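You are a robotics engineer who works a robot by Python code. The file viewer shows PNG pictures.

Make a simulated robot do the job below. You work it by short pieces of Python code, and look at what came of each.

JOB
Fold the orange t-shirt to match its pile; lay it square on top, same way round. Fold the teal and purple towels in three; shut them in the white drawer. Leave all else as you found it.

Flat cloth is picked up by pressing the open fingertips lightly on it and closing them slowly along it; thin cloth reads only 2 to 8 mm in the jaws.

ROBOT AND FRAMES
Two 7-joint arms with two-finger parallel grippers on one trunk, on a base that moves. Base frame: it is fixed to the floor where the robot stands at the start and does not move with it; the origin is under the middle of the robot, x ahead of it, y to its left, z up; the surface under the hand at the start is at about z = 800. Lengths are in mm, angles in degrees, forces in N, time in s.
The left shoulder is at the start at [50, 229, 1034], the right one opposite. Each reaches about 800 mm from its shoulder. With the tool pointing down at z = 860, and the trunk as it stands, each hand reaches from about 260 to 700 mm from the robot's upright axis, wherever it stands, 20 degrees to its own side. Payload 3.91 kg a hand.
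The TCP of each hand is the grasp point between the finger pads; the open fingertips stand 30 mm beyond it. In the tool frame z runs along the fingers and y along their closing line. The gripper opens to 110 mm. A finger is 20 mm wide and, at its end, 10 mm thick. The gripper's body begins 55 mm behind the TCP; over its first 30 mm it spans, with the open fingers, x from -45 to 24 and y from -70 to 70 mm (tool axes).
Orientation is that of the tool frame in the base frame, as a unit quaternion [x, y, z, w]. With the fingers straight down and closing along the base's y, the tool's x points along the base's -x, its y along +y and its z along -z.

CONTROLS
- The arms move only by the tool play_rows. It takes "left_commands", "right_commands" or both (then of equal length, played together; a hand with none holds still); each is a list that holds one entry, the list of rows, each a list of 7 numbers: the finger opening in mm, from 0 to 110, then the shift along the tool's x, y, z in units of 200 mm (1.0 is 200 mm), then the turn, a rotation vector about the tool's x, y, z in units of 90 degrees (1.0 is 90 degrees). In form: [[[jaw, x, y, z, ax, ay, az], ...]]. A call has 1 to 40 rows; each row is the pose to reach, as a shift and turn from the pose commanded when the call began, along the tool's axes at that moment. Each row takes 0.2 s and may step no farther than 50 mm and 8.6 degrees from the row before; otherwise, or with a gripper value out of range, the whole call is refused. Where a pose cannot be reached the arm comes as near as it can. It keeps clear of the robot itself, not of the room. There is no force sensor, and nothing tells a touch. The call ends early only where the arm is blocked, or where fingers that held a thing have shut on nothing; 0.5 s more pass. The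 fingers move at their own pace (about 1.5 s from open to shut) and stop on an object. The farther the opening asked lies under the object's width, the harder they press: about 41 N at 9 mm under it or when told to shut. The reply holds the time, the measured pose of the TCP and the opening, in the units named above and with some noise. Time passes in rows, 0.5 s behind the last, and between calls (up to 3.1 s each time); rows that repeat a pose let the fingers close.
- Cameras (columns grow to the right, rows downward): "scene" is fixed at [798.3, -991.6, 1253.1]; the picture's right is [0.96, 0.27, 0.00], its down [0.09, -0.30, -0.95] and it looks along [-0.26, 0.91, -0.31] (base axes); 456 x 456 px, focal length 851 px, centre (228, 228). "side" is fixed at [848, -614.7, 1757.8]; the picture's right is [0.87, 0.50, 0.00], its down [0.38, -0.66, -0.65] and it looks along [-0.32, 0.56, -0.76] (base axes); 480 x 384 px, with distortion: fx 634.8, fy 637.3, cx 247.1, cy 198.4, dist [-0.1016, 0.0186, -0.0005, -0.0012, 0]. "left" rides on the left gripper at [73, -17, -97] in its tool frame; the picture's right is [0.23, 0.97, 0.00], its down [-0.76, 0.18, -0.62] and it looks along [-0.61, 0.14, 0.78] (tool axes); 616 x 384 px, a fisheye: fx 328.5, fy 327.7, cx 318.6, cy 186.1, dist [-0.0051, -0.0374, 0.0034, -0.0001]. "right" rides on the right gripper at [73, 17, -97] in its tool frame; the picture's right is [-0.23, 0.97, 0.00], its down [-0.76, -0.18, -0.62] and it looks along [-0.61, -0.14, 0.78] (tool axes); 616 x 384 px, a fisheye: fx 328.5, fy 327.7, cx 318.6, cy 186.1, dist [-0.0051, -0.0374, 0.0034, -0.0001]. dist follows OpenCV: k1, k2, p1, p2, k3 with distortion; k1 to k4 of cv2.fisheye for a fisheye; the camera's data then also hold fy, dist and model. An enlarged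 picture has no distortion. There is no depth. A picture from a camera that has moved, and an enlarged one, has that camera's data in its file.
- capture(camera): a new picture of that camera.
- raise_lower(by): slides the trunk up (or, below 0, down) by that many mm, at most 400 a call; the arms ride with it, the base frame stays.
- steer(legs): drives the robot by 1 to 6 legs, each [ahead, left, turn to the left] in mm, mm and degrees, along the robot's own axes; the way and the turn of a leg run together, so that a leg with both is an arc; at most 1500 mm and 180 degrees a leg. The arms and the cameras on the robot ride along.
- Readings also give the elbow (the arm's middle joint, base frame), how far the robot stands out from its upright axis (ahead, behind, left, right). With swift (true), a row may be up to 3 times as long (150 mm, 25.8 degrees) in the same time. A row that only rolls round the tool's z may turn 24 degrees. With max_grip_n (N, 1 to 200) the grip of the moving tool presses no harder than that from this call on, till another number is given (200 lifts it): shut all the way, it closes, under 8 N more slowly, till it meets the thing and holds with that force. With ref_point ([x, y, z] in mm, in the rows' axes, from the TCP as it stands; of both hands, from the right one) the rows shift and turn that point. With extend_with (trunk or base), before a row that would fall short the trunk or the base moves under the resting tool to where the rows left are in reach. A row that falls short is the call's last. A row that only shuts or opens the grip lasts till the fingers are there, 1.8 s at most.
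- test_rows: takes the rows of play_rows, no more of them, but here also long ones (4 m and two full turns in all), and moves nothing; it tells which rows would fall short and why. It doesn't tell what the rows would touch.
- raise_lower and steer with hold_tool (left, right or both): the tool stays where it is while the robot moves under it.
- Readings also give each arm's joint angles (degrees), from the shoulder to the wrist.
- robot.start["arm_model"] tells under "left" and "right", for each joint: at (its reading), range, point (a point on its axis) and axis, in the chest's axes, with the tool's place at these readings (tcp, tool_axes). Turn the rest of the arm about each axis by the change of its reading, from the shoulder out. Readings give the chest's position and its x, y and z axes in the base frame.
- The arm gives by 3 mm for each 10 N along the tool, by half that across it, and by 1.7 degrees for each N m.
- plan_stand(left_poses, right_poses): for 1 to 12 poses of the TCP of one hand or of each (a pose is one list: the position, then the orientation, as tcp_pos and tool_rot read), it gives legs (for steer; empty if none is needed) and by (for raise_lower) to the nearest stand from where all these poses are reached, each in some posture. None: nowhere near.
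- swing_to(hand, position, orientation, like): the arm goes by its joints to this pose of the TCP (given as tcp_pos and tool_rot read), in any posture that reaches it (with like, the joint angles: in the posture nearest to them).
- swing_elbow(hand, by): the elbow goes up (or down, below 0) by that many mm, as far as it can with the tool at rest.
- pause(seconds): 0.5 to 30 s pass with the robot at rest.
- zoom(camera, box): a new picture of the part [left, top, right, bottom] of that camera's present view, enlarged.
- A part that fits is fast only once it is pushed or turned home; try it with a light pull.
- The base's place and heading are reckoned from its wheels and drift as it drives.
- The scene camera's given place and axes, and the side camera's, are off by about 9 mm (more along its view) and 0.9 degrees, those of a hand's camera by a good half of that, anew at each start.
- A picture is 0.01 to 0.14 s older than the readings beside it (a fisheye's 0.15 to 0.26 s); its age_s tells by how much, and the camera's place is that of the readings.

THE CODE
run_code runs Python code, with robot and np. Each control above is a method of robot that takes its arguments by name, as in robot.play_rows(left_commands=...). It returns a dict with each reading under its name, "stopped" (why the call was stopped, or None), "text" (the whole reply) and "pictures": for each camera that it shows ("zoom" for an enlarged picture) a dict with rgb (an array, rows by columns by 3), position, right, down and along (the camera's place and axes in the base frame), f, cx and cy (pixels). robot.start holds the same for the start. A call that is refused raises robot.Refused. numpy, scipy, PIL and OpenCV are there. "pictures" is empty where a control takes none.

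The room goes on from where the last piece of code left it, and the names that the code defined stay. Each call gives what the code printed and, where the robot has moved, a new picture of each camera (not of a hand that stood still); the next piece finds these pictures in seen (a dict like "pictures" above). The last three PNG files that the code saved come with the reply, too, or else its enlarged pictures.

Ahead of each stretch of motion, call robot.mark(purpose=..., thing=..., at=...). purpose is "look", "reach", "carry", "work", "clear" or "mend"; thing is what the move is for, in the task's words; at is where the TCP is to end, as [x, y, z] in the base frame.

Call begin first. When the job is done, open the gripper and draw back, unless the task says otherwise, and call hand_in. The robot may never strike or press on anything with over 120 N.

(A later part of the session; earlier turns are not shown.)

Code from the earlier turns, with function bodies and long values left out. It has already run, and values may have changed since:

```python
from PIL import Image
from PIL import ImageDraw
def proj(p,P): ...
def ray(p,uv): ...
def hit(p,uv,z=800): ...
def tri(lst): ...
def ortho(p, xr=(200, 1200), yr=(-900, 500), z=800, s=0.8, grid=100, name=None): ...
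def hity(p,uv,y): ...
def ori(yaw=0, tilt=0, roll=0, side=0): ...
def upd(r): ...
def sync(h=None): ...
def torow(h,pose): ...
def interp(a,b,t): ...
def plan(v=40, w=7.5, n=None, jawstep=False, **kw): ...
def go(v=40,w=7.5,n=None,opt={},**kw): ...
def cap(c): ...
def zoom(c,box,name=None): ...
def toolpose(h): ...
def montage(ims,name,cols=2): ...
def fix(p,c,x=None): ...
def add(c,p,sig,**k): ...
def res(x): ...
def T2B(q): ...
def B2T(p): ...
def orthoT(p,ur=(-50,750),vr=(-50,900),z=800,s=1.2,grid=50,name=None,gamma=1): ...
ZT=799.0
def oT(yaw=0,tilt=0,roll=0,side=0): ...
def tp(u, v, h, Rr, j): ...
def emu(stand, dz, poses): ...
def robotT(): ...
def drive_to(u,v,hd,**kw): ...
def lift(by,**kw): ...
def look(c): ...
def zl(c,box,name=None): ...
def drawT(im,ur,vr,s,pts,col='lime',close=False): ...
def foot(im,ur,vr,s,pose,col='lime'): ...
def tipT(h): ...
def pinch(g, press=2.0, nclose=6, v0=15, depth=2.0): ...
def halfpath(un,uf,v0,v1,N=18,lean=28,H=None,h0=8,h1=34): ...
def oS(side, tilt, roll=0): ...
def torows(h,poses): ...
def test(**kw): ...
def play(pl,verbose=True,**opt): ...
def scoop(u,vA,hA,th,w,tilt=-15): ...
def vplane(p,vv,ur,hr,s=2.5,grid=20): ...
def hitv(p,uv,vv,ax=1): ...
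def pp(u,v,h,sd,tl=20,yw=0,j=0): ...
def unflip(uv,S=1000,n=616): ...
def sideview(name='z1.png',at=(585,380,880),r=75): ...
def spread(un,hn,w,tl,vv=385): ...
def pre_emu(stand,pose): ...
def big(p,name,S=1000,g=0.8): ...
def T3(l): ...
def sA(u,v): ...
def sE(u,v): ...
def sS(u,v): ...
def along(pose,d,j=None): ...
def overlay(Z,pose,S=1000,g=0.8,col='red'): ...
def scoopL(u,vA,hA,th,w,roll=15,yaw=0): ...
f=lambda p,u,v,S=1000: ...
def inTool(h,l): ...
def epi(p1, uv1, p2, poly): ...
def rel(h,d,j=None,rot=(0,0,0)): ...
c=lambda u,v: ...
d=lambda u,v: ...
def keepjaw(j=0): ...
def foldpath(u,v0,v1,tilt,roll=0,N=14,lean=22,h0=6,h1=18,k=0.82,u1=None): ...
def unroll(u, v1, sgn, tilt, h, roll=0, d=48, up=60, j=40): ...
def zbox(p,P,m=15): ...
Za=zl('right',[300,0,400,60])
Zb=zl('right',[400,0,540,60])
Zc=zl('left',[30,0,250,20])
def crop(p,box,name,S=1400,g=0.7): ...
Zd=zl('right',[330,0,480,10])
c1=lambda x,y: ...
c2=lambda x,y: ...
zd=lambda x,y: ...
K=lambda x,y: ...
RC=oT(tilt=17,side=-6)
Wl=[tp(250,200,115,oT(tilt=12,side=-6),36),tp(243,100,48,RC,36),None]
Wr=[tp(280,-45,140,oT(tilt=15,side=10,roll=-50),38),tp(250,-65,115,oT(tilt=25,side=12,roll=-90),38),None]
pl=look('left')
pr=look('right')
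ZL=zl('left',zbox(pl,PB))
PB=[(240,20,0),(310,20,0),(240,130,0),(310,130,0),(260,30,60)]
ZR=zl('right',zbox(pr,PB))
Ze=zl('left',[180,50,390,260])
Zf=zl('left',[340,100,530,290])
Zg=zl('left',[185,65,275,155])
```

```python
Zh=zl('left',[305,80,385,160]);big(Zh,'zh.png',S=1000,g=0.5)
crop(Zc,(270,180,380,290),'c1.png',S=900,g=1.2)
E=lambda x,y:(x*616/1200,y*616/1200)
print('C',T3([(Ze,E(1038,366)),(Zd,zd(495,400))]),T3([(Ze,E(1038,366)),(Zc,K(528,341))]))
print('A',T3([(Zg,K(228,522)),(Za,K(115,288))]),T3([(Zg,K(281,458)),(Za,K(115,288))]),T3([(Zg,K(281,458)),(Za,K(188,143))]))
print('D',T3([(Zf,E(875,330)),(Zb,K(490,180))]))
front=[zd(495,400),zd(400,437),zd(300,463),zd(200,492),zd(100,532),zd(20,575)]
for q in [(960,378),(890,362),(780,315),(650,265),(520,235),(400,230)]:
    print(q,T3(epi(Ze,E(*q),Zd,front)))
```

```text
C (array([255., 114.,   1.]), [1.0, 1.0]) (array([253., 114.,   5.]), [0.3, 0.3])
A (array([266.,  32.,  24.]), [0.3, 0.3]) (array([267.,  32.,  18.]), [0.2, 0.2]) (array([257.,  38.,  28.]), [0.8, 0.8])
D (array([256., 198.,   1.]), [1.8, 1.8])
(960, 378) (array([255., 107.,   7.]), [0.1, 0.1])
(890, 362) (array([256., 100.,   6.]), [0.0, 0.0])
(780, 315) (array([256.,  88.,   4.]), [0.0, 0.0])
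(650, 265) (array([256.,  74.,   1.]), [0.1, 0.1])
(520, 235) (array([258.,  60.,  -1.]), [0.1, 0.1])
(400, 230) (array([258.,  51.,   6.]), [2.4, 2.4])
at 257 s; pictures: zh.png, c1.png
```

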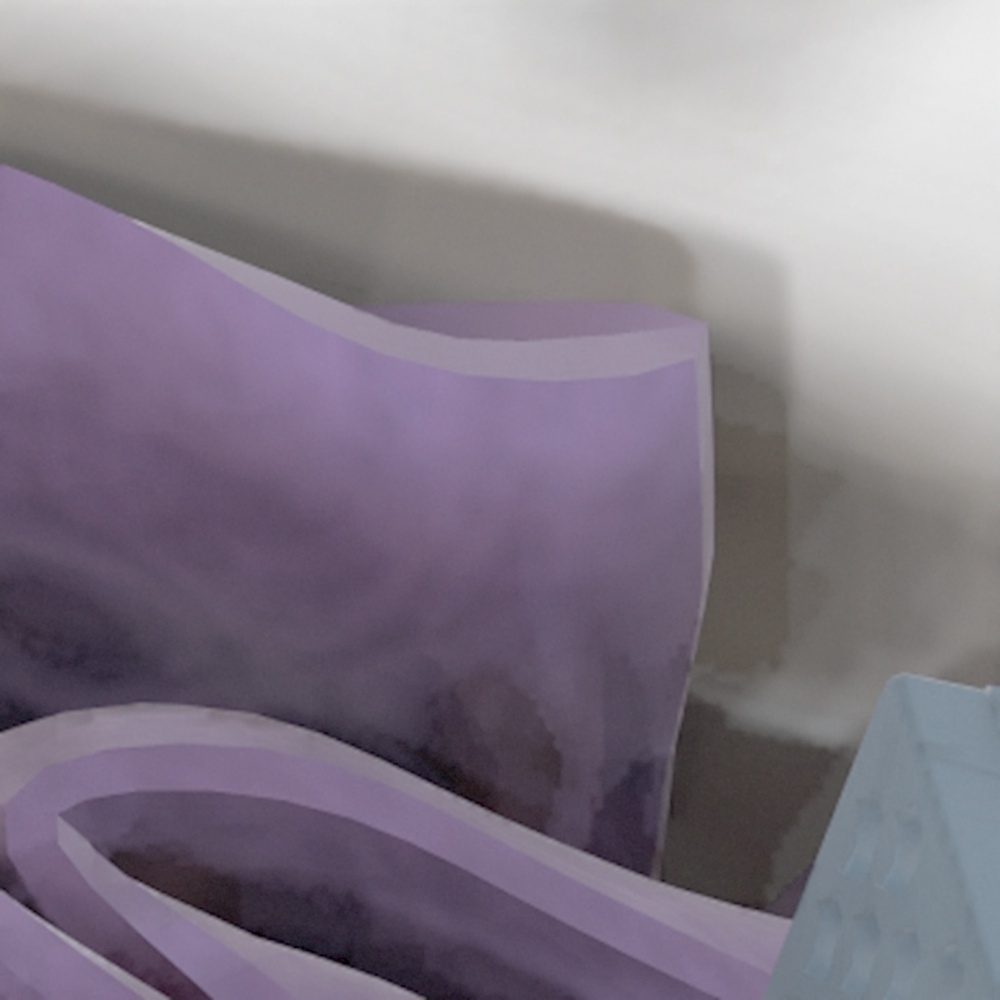

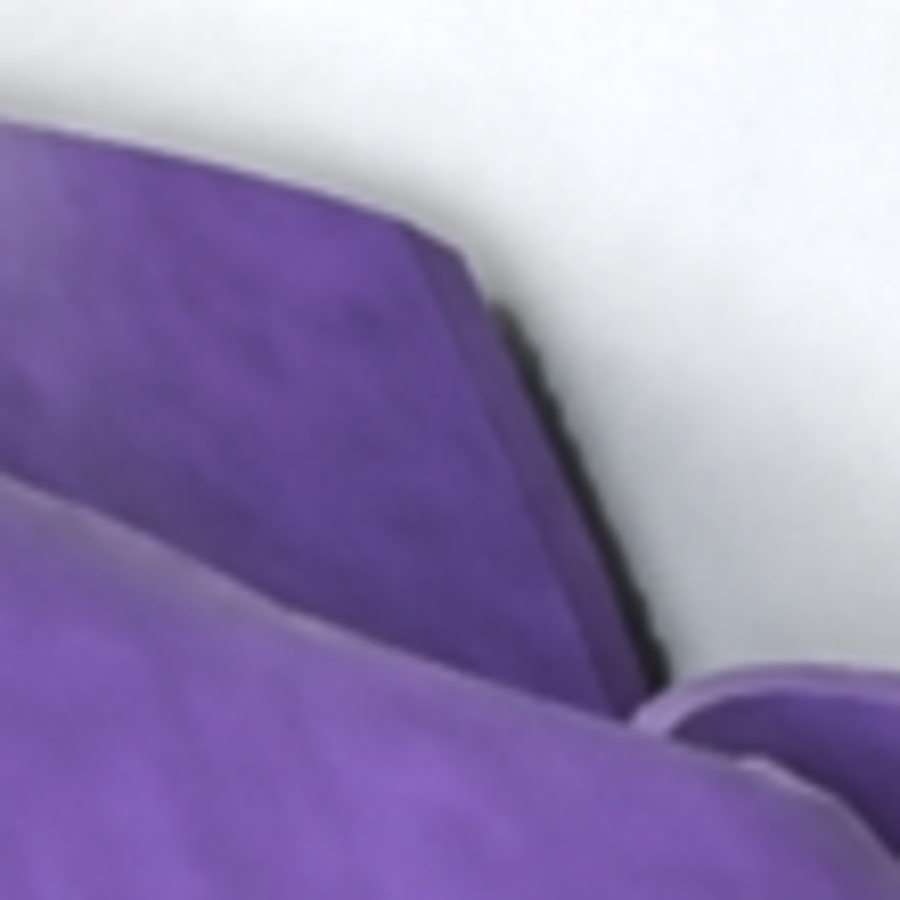

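```python
RC=oT(tilt=18,side=-5)
print(test(left=[tp(264,92,3,RC,36)])[:200])
robot.mark(purpose='reach',thing='purple towel corner',at=[float(x) for x in tp(264,92,6,RC,36)[0]])
go(v=15,left=[tp(256,93,24,RC,36)])
pinch({'left':(264,92,7,RC,36)},nclose=3)
Zi=zl('left',[200,40,440,280]);big(Zi,'zi.png',g=0.55)
```

```text
every row is in reach
left tip [255.8  92.8  23.7] err [-0.3 -0.2 -0.3] 0.2 open 36.8 J [83.8, -22.0, -109.8, 52.2, 78.4, -63.8, 80.2]
t 257.9
left tip [264.1  91.3   8.1] err [-0.1 -0.5  3.1] 0.4 open 36.4 J [80.9, -23.5, -110.1, 46.9, 77.8, -62.3, 77.0]
t 259.2
press {'left': np.float64(3.0999999999999996)}
left tip [264.   91.    7.6] err [ 0.1 -1.1  1.7] 0.2 open 3.8 J [80.7, -23.8, -110.0, 46.4, 77.6, -62.6, 76.8]
t 261.3
left [264.   91.    7.6]
at 261 s; pictures: scene, left, side, zi.png
```

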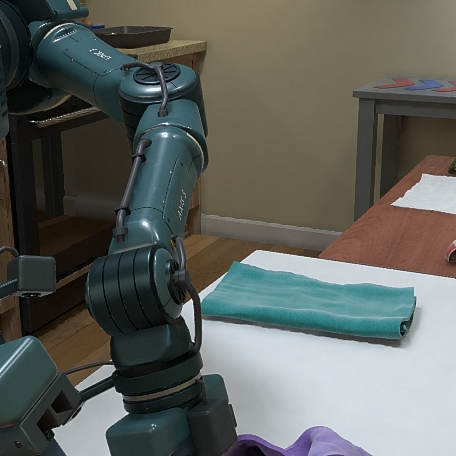

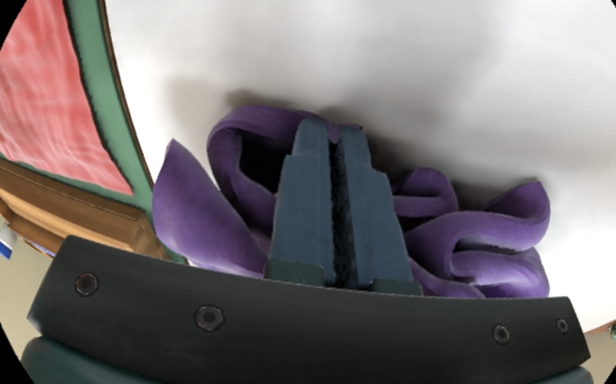

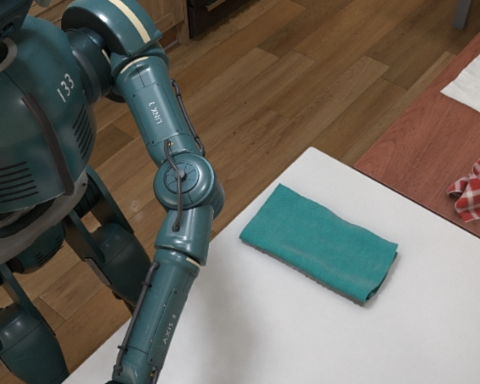

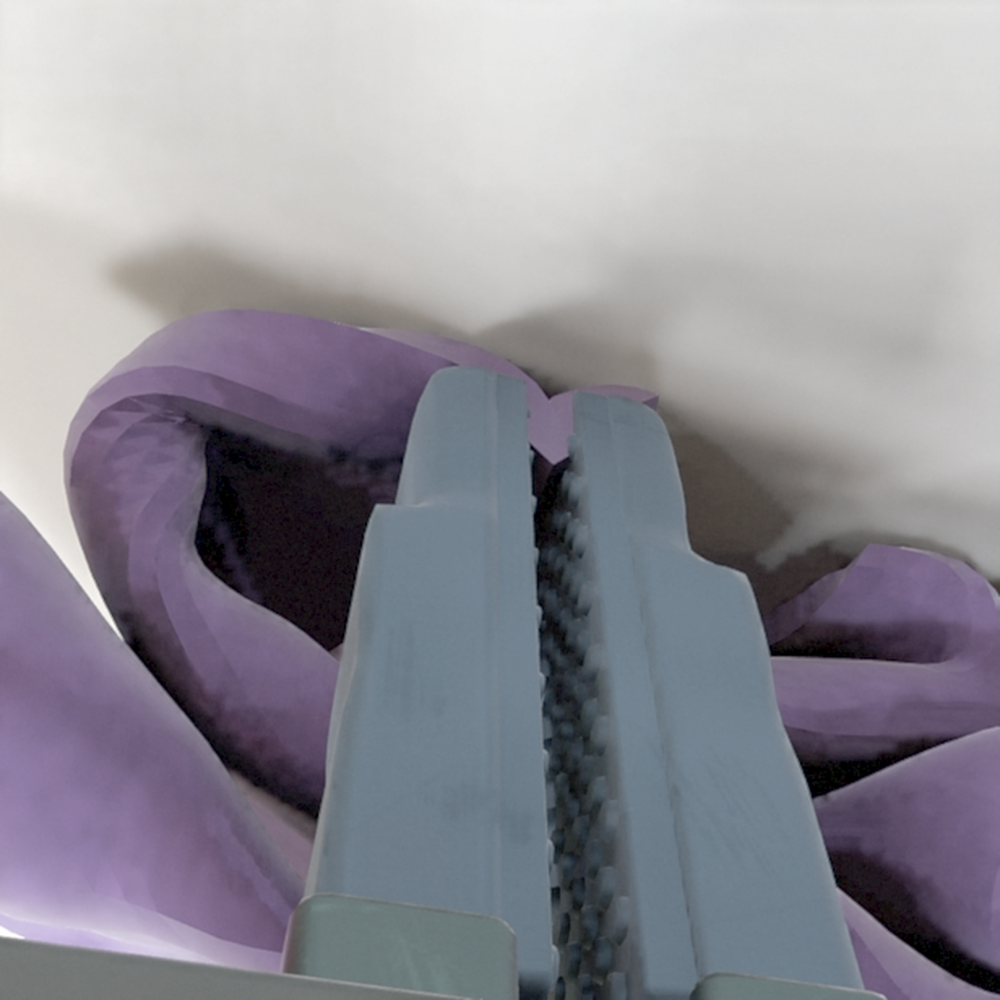

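```python
RA=oT(yaw=15,tilt=48,roll=-80)
Wl=[tp(250,125,14,oT(tilt=16,side=-18),0),tp(236,180,26,oT(tilt=12,side=-35),0),None,None]
Wr=[tp(235,-45,105,oT(yaw=5,tilt=33,side=8,roll=-87),42),tp(220,-10,92,oT(yaw=10,tilt=42,side=3,roll=-83),42),tp(215,28,82,RA,42),None]
print(test(left=Wl[:2],right=Wr[1:3])[:300])
robot.mark(purpose='reach',thing='purple towel second corner',at=[float(x) for x in tp(279,48,30,RA,42)[0]])
go(v=22,w=7,n=[0,0,0,2],left=Wl,right=Wr)
pl=look('left');pr=look('right')
PB=[(240,20,0),(310,20,0),(240,130,0),(310,130,0),(260,30,60)]
ZR=zl('right',zbox(pr,PB));big(ZR,'zr.png',g=0.6)
ZL=zl('left',zbox(pl,PB));big(ZL,'zl.png',g=0.6)
```

```text
every row is in reach
left tip [235.7 179.7  25.7] err [-0.5 -0.3 -0.3] 0.2 open 3.8 J [77.8, 15.3, -102.8, 88.3, 75.1, -37.3, 74.2]
right tip [214.3  28.   82.2] err [-0.6  0.2  0.3] 0.4 open 42.0 J [74.2, 78.4, -102.7, 131.8, -158.9, 43.1, -30.3]
t 263.3
at 263 s; pictures: scene, right, left, side, zr.png, zl.png
```

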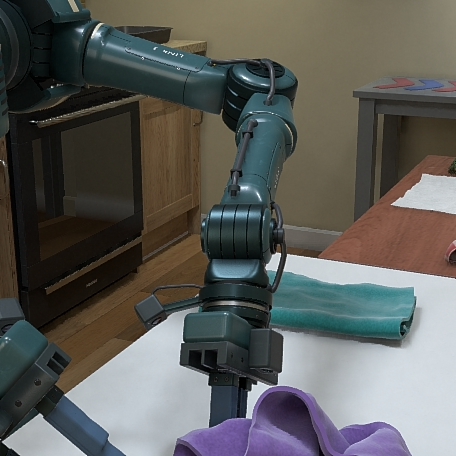

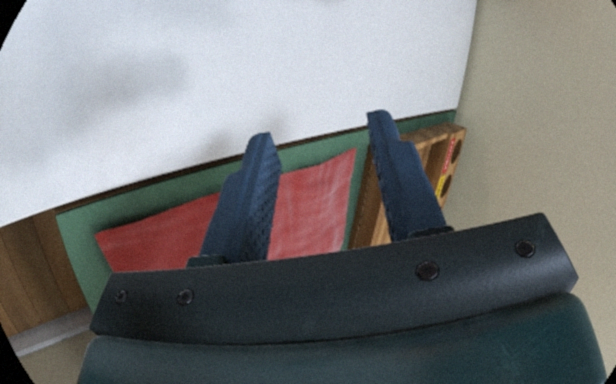

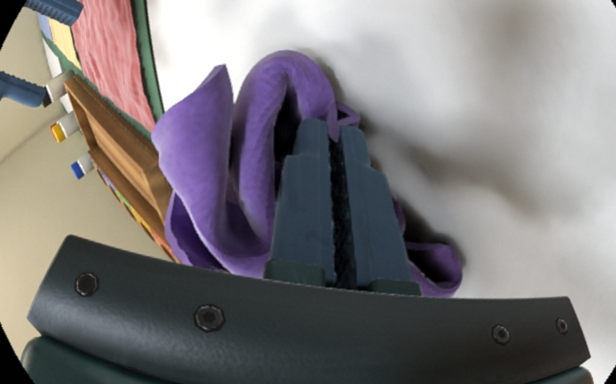

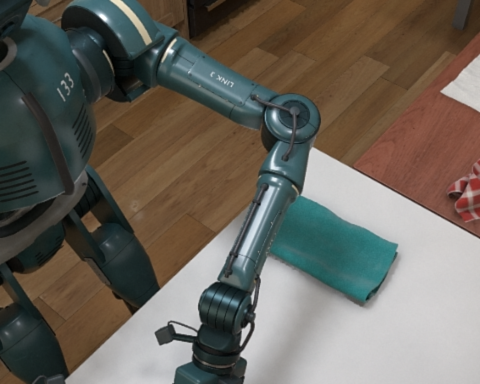

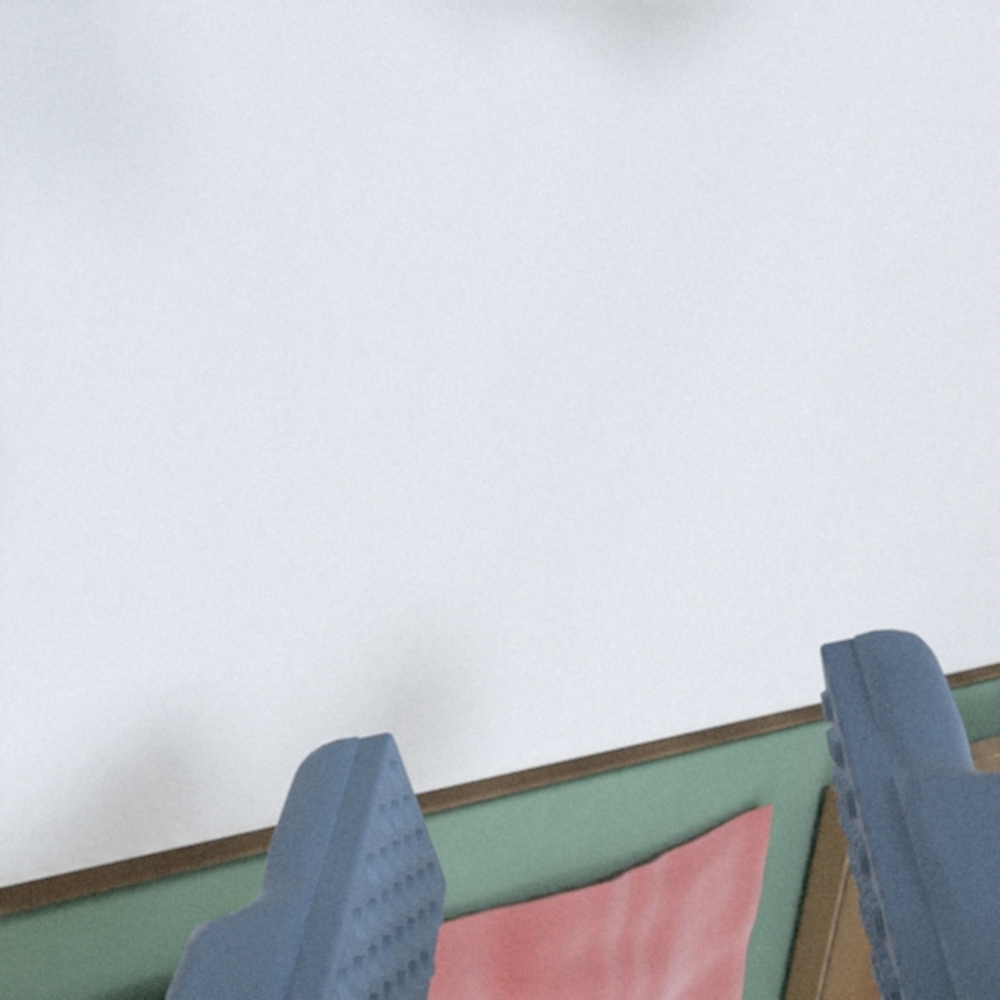

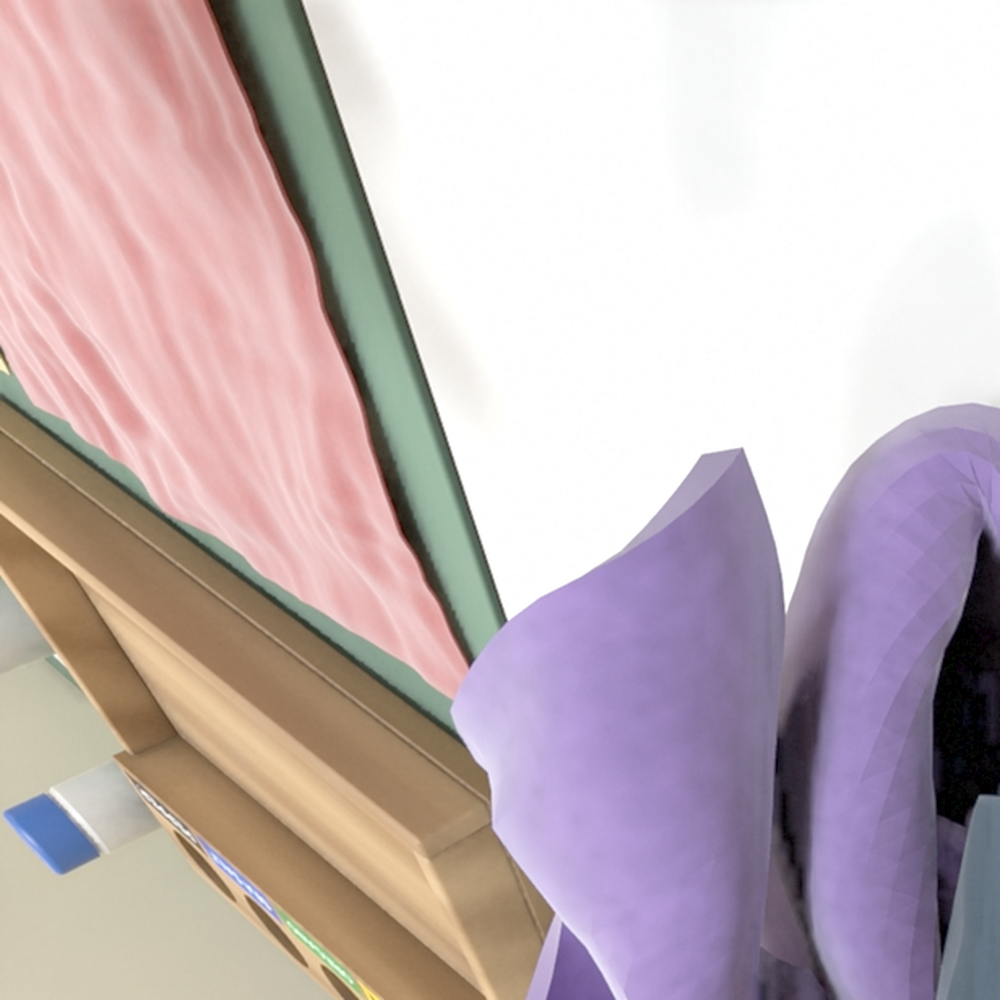

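```python
Zj=zl('left',[130,30,390,290]);big(Zj,'zj.png',g=0.7)
Zk=zl('right',[250,0,530,10]);big(Zk,'zk.png',g=0.6)
Zm=zl('scene',[150,376,330,456]);big(Zm,'zm.png',g=0.7)
for z_ in (Zj,Zk,Zm):print(B2T(z_['position'])-[0,0,ZT])
```

```text
[147.97659721 230.3532362  115.08858463]
[102.43040432  76.70193116 170.99215825]
[ 515.06065365 -401.77657808  455.91541318]
at 263 s; pictures: zj.png, zk.png, zm.png
```

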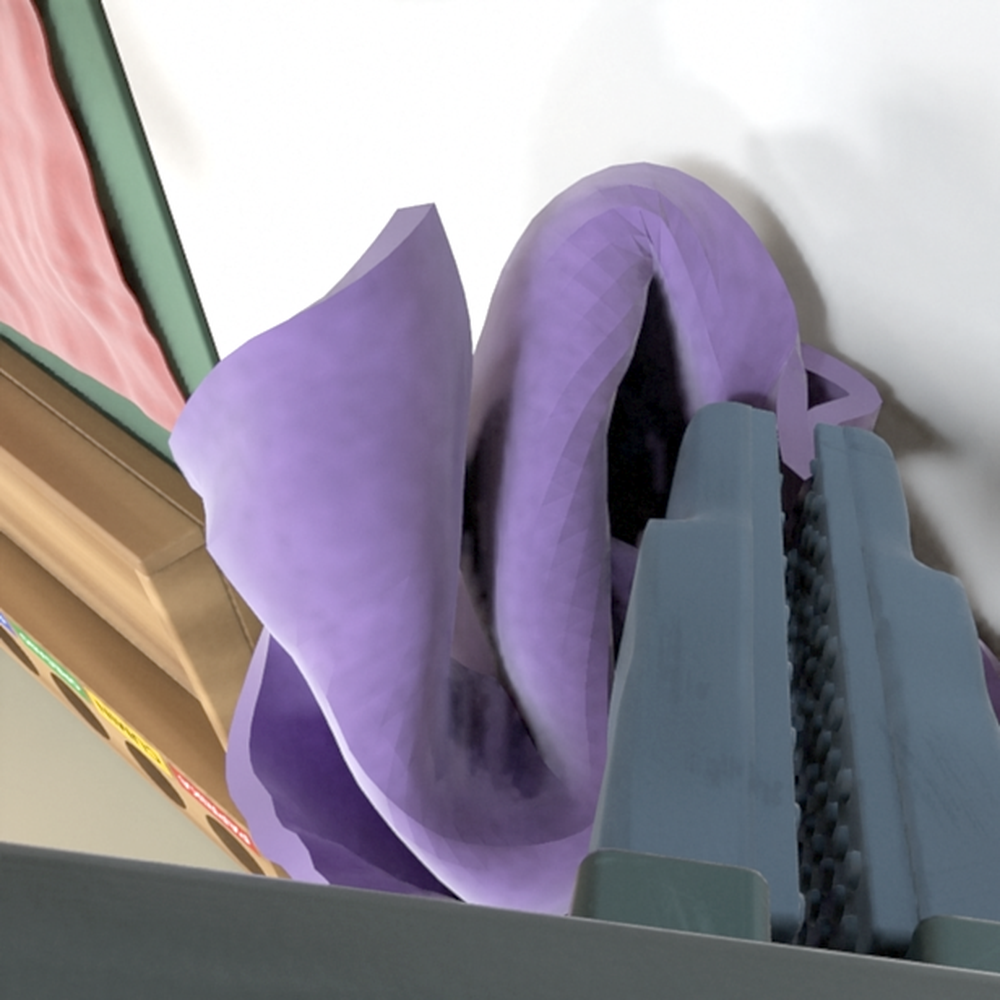

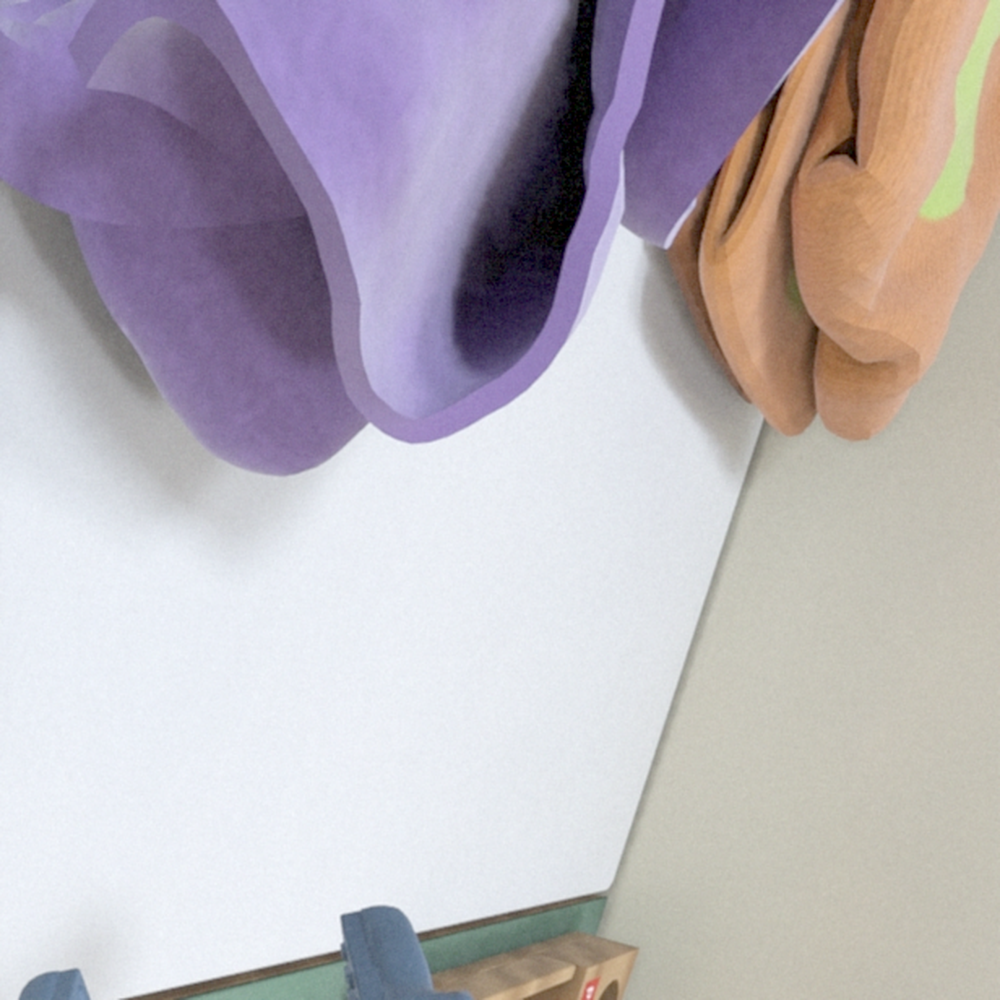

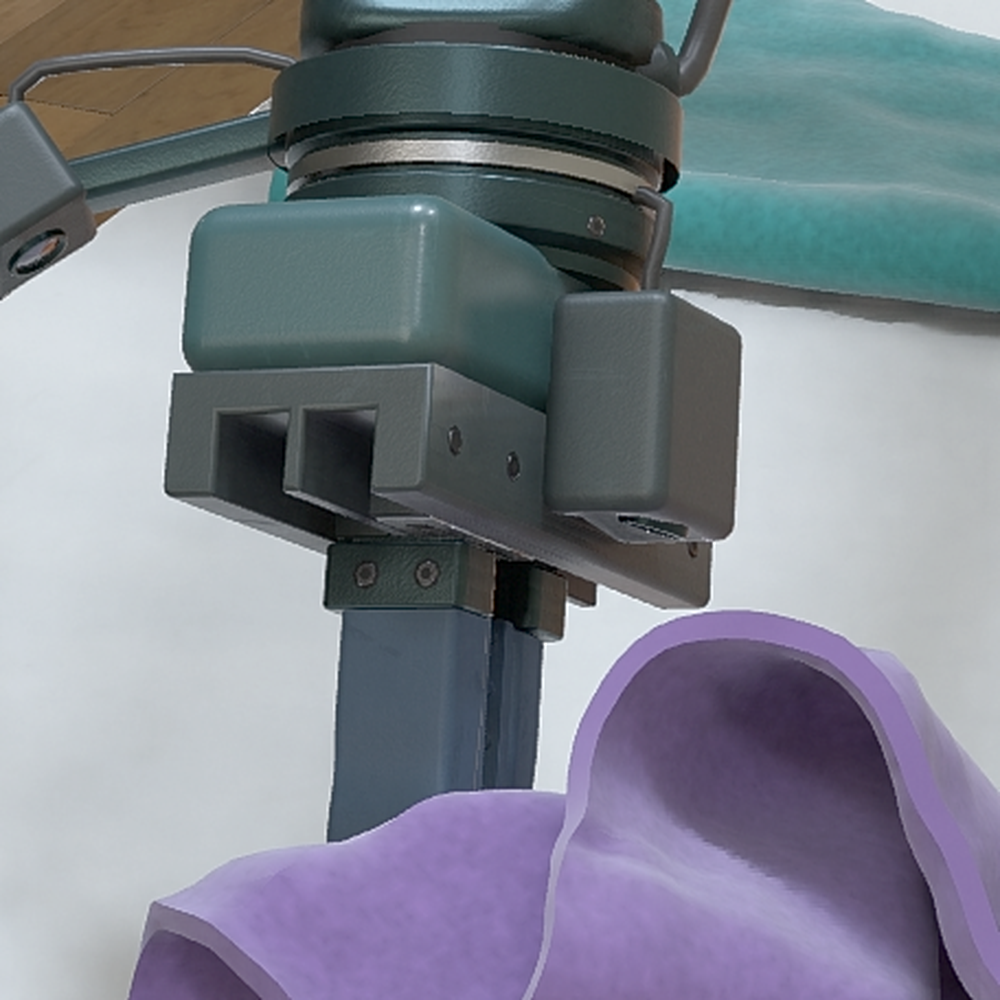

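```python
Zn=zl('right',[170,0,430,5]);big(Zn,'zn.png',g=0.6)
print('tip in',T3([(Zk,K(85,88)),(Zj,K(400,207))]),'tip out',T3([(Zk,K(68,50)),(Zj,K(433,203))]))
hemk=[K(*q) for q in [(68,50),(95,10),(140,-15),(200,0),(250,80),(310,170),(355,290),(365,380),(410,420)]]
for q in [(330,297),(260,340),(200,385),(170,440)]:
    print('hem L',q,T3(epi(Zj,K(*q),Zk,hemk)))
for q in [(130,995),(152,903),(230,925),(310,985)]:
    print('hem S',q,T3(epi(Zm,K(*q),Zk,hemk)))
rj=[K(*q) for q in [(170,440),(205,500),(207,545),(270,635),(330,720),(390,830),(460,900)]]
for q in [(152,903),(250,855),(370,835),(440,793),(560,793)]:
    print('ridge',q,T3(epi(Zm,K(*q),Zj,rj)))
print('L tip',B2T(toolpose('left')[0])-[0,0,ZT])
```

```text
tip in (array([205., 140.,  48.]), [0.5, 0.5]) tip out (array([204., 144.,  46.]), [0.6, 0.6])
hem L (330, 297) (array([208., 146.,  62.]), [0.1, 0.1])
hem L (260, 340) (array([213., 141.,  68.]), [0.1, 0.1])
hem L (200, 385) (array([219., 135.,  73.]), [0.1, 0.1])
hem L (170, 440) (array([230., 127.,  75.]), [0.1, 0.1])
hem S (130, 995) (array([223., 150.,   8.]), [12.2, 12.2])
hem S (152, 903) (array([221., 153.,  20.]), [3.6, 3.6])
hem S (230, 925) (array([233., 162.,   9.]), [0.4, 0.4])
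hem S (310, 985) (array([247., 172.,  -8.]), [0.1, 0.1])
ridge (152, 903) (array([252.,  96.,  63.]), [2.3, 2.3])
ridge (250, 855) (array([264., 108.,  68.]), [0.0, 0.0])
ridge (370, 835) (array([282., 123.,  69.]), [0.1, 0.1])
ridge (440, 793) (array([290., 137.,  71.]), [0.0, 0.0])
ridge (560, 793) (array([311., 148.,  71.]), [0.1, 0.1])
L tip [230.46558195 196.85795406  49.7       ]
at 263 s; pictures: zn.png
```

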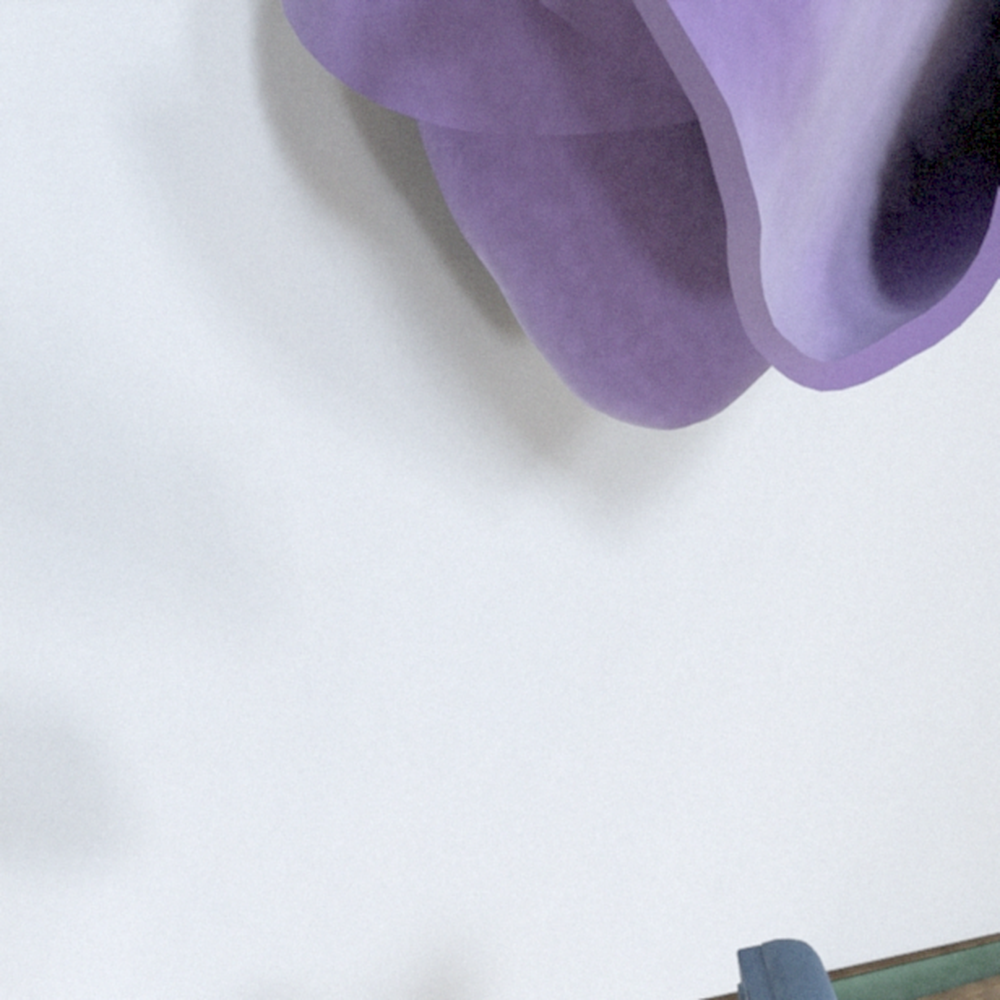

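```python
Zo=zl('scene',[90,446,330,456]);
def marks(Z,pts,name,poses=(),g=0.7):
    im=overlay(Z,poses[0],g=g) if poses else Image.fromarray((255*(Z['rgb']/255.)**g).astype(np.uint8)).resize((1000,1000),Image.LANCZOS)
    d=ImageDraw.Draw(im)
    for i,q in enumerate(pts):
        x,y=proj(Z,T2B([q[0],q[1],ZT+q[2]]))/0.616;d.ellipse([x-4,y-4,x+4,y+4],outline='yellow');d.text((x+6,y),str(i),fill='yellow')
    im.save(name);return im
pts=[(205,140,48),(208,146,62),(213,141,68),(230,127,75),tuple(tipT('left'))]
marks(Zo,pts,'zo.png',[toolpose('left')+(4,)])
Zp=zl('right',[150,0,510,5]);marks(Zp,pts,'zp.png',g=0.6)
print('rays',[hitv(Zo,K(0,0),140)])
```

```text
rays [array([ 143.,  140., 1060.])]
at 263 s; pictures: zo.png, zp.png
```

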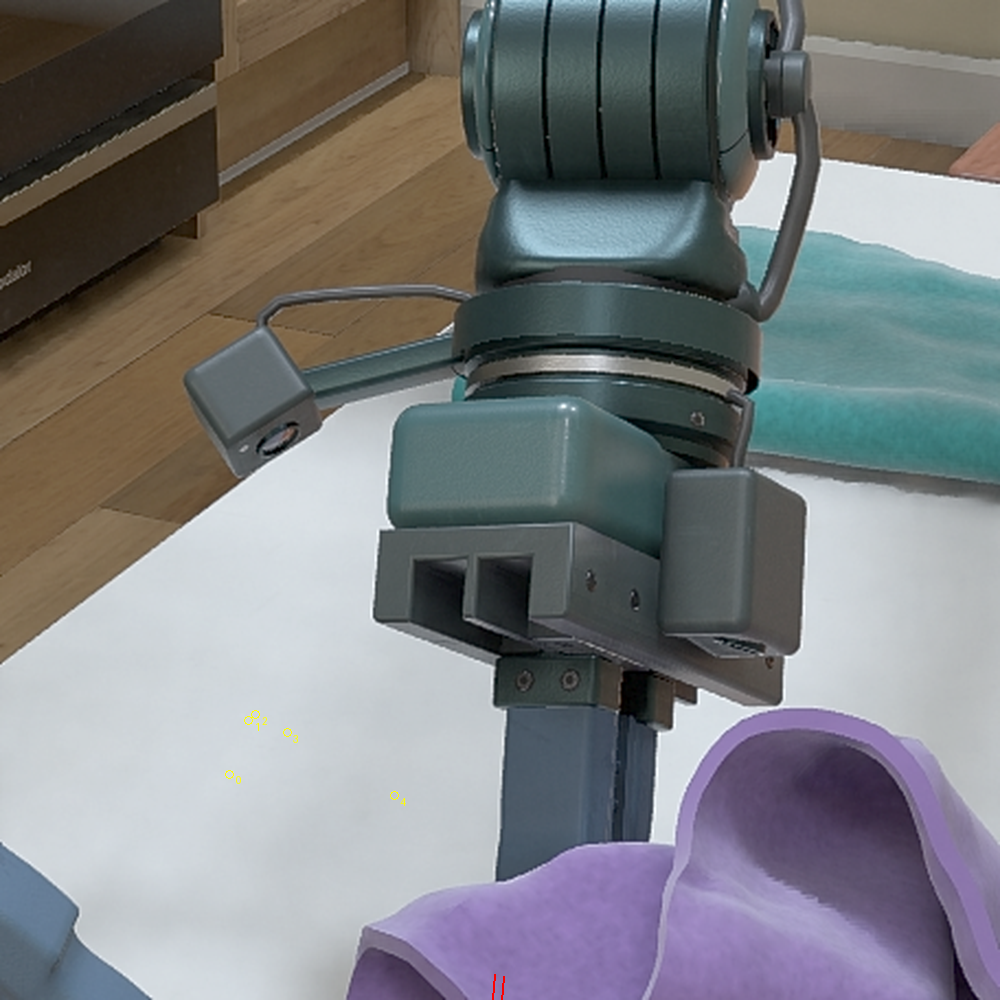

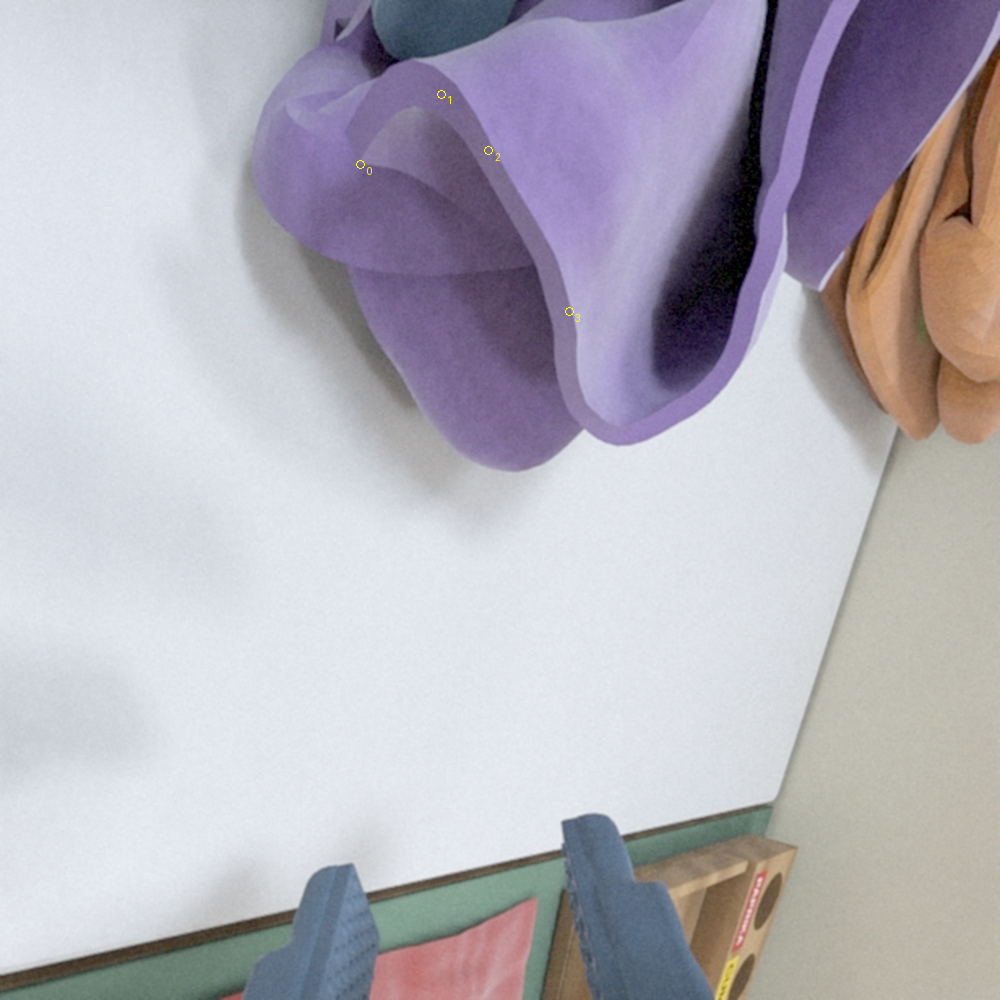

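```python
def KK(Z,x,y,S=1000): k_=Z['rgb'].shape[1]/S;return (x*k_,y*k_)
def marks(Z,pts,name,poses=(),g=0.7):
    im=overlay(Z,poses[0],g=g) if poses else Image.fromarray((255*(Z['rgb']/255.)**g).astype(np.uint8)).resize((1000,1000),Image.LANCZOS)
    d=ImageDraw.Draw(im)
    for i,q in enumerate(pts):
        x,y=proj(Z,T2B([q[0],q[1],ZT+q[2]]))*1000/Z['rgb'].shape[1];d.ellipse([x-4,y-4,x+4,y+4],outline='yellow');d.text((x+6,y),str(i),fill='yellow')
    if name:im.save(name)
    return im
hp=[K(*q) for q in [(347,135),(385,75),(415,58),(450,80),(490,150),(545,235),(575,320),(585,395),(620,428),(680,400),(730,340),(755,240),(775,140),(810,30)]]
for q in [(130,995),(152,903),(230,925),(310,985),(550,900),(575,730),(730,612)]:
    print('hem S',q,T3(epi(Zm,KK(Zm,*q),Zp,hp)))
for q in [(152,903),(250,855),(370,835),(440,793)]:
    print('ridge',q,T3(epi(Zm,KK(Zm,*q),Zp,[K(*x) for x in [(415,58),(450,52),(510,22),(580,18),(640,15),(700,0)]])))
ej=[K(*q) for q in [(433,203),(462,290),(470,400),(460,560),(450,680),(445,780)]]
for q in [(362,165),(400,172),(440,192),(480,225),(525,260)]:
    print('AC edge',q,T3(epi(Zp,K(*q),Zj,ej)))
lj=[K(*q) for q in [(720,200),(640,163),(560,195),(505,260),(475,350)]]
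for q in [(253,160),(290,240),(350,265),(440,273)]:
    print('lobe',q,T3(epi(Zp,K(*q),Zj,lj)))
marks(Zm,pts,'zm.png',[toolpose('left')+(4,)])
```

```text
hem S (130, 995) (array([208., 151.,  54.]), [0.0, 0.0])
hem S (152, 903) (array([232., 114.,  97.]), [0.0, 0.0])
hem S (230, 925) (array([243., 118.,  94.]), [0.0, 0.0])
hem S (310, 985) (array([254., 120.,  86.]), [0.0, 0.0])
hem S (550, 900) (array([274., 158.,  83.]), [0.0, 0.0])
hem S (575, 730) (array([268., 177.,  93.]), [6.2, 6.2])
hem S (730, 612) (array([283., 191.,  97.]), [18.2, 18.2])
ridge (152, 903) (array([211., 152.,  70.]), [0.1, 0.1])
ridge (250, 855) (array([225., 158.,  79.]), [0.0, 0.0])
ridge (370, 835) (array([241., 166.,  82.]), [0.1, 0.1])
ridge (440, 793) (array([248., 173.,  82.]), [4.6, 4.6])
AC edge (362, 165) (array([208., 142.,  44.]), [0.0, 0.0])
AC edge (400, 172) (array([217., 144.,  44.]), [0.1, 0.1])
AC edge (440, 192) (array([226., 145.,  45.]), [0.0, 0.0])
AC edge (480, 225) (array([236., 145.,  46.]), [0.1, 0.1])
AC edge (525, 260) (array([249., 144.,  48.]), [0.0, 0.0])
lobe (253, 160) (array([215., 152.,   4.]), [0.4, 0.4])
lobe (290, 240) (array([214., 139.,  17.]), [0.1, 0.1])
lobe (350, 265) (array([220., 136.,  28.]), [0.1, 0.1])
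lobe (440, 273) (array([232., 138.,  39.]), [1.7, 1.7])
at 263 s; pictures: zm.png
```

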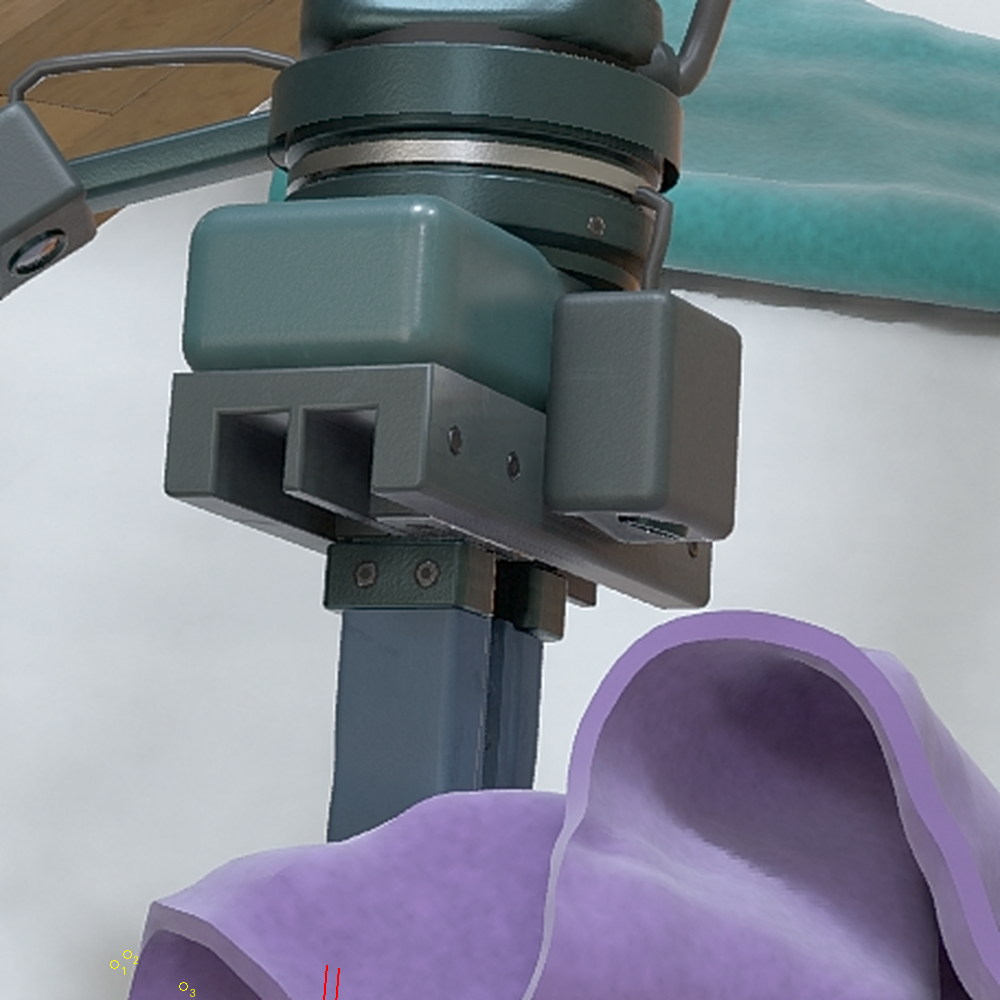

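```python
for tl in (65,60,55):
    RA=oT(yaw=32,tilt=tl,roll=-90)
    GA=tp(233.5,145,68,RA,30)
    print(tl,test(right=[along(GA,-45),GA])[:200])
RA=oT(yaw=32,tilt=62,roll=-90);GA=tp(233.5,145,68,RA,30)
overlay(Zp,GA,g=0.6).save('zp.png');overlay(Zj,GA).save('zj.png')
```

```text
65 every row is in reach
60 every row is in reach
55 every row is in reach
at 263 s; pictures: scene, side, zp.png, zj.png
```

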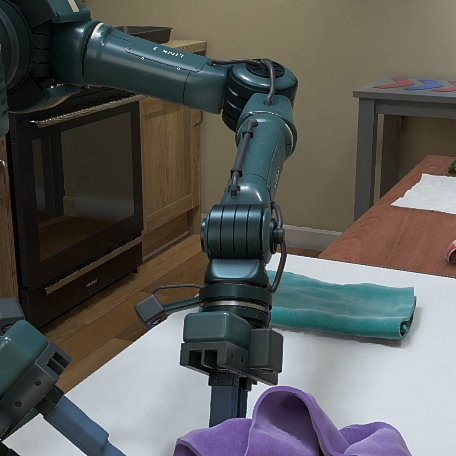

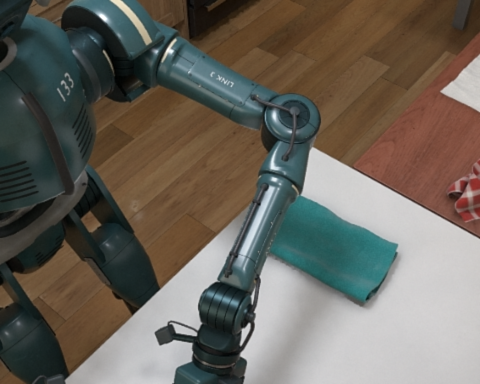

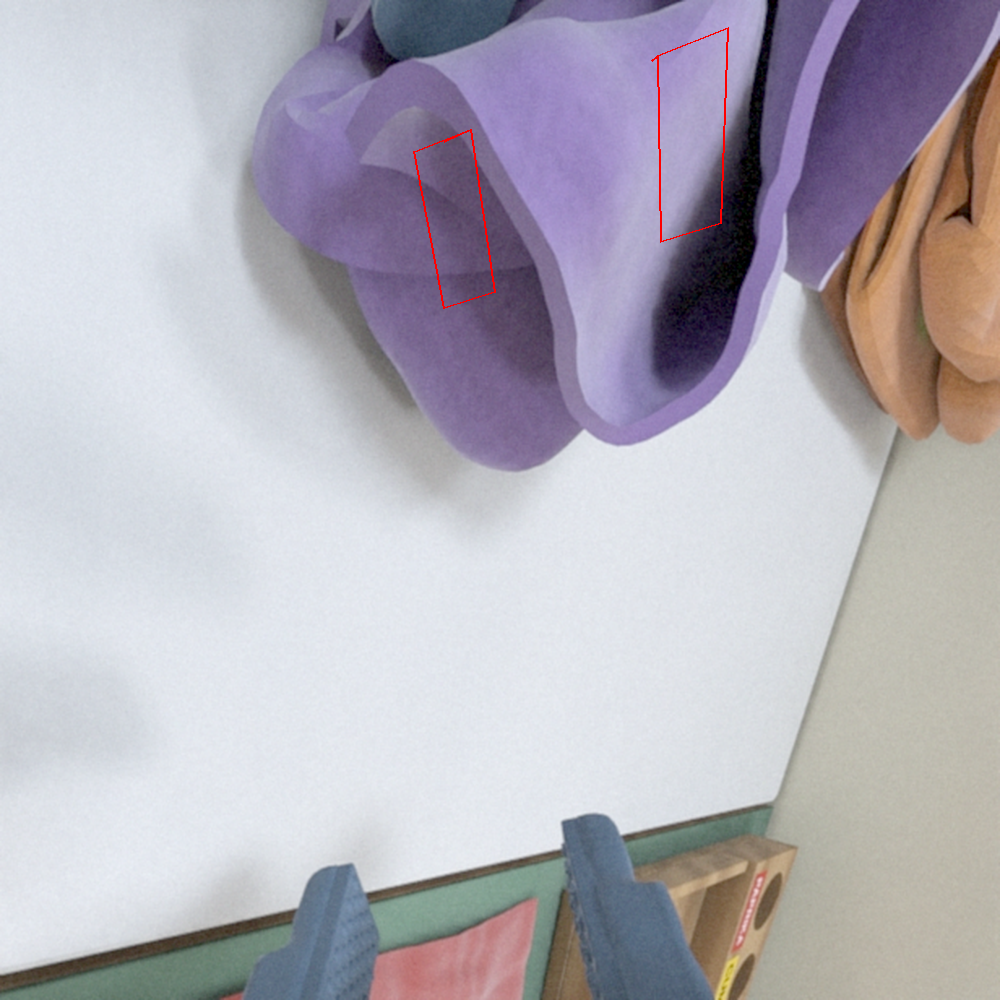

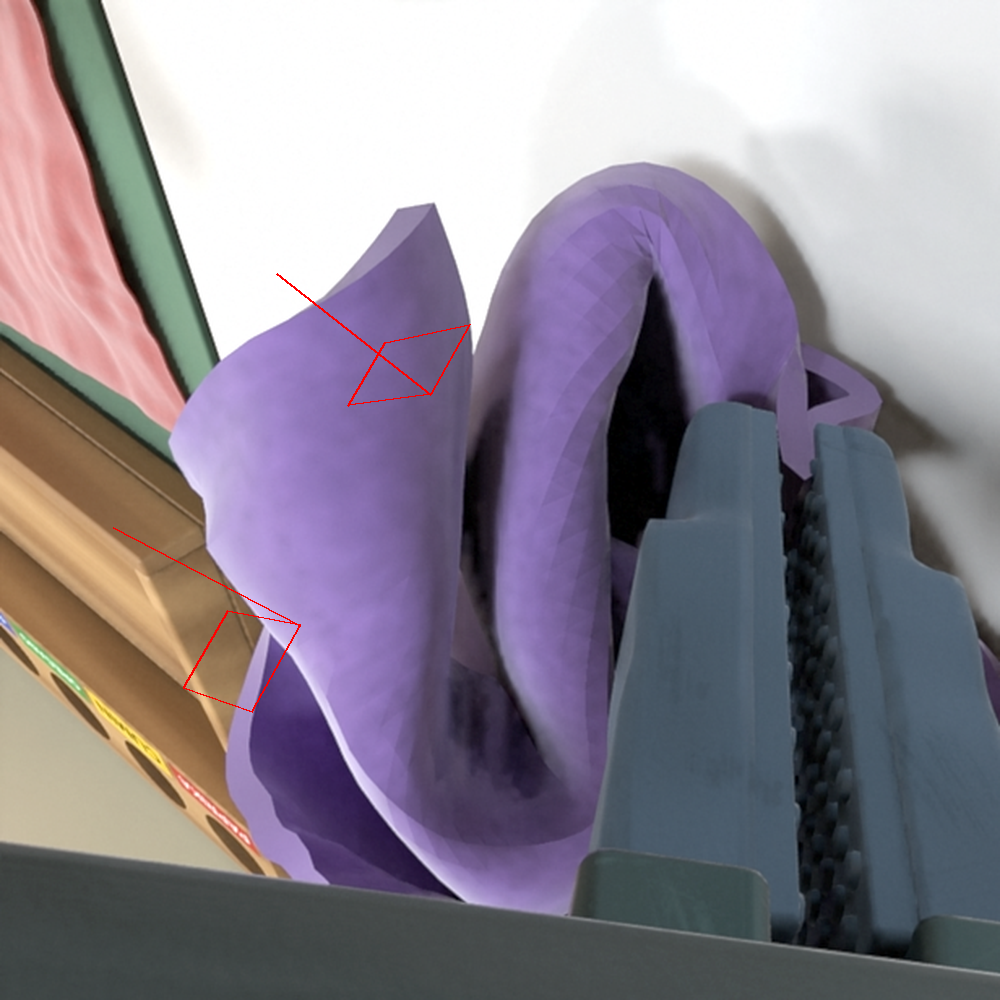

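```python
RA=oT(yaw=32,tilt=63,roll=-77);GA=tp(232,145,64,RA,32)
robot.mark(purpose='reach',thing='purple towel second corner',at=[float(x) for x in GA[0]])
print(test(right=[along(GA,-42),GA])[:200])
go(v=25,n=[0,2],right=[along(GA,-42),None])
Zq=zl('right',[200,0,440,240]);overlay(Zq,GA,g=0.6).save('zq.png')
Zr=zl('left',[110,10,370,270]);overlay(Zr,GA).save('zr.png')
```

```text
every row is in reach
right tip [200.3 125.   83.5] err [-0.1 -0.   0.3] 0.4 open 31.1 J [1.4, 59.2, -32.0, 132.1, -164.3, 33.7, -66.6]
t 265.6
at 266 s; pictures: scene, right, side, zq.png, zr.png
```

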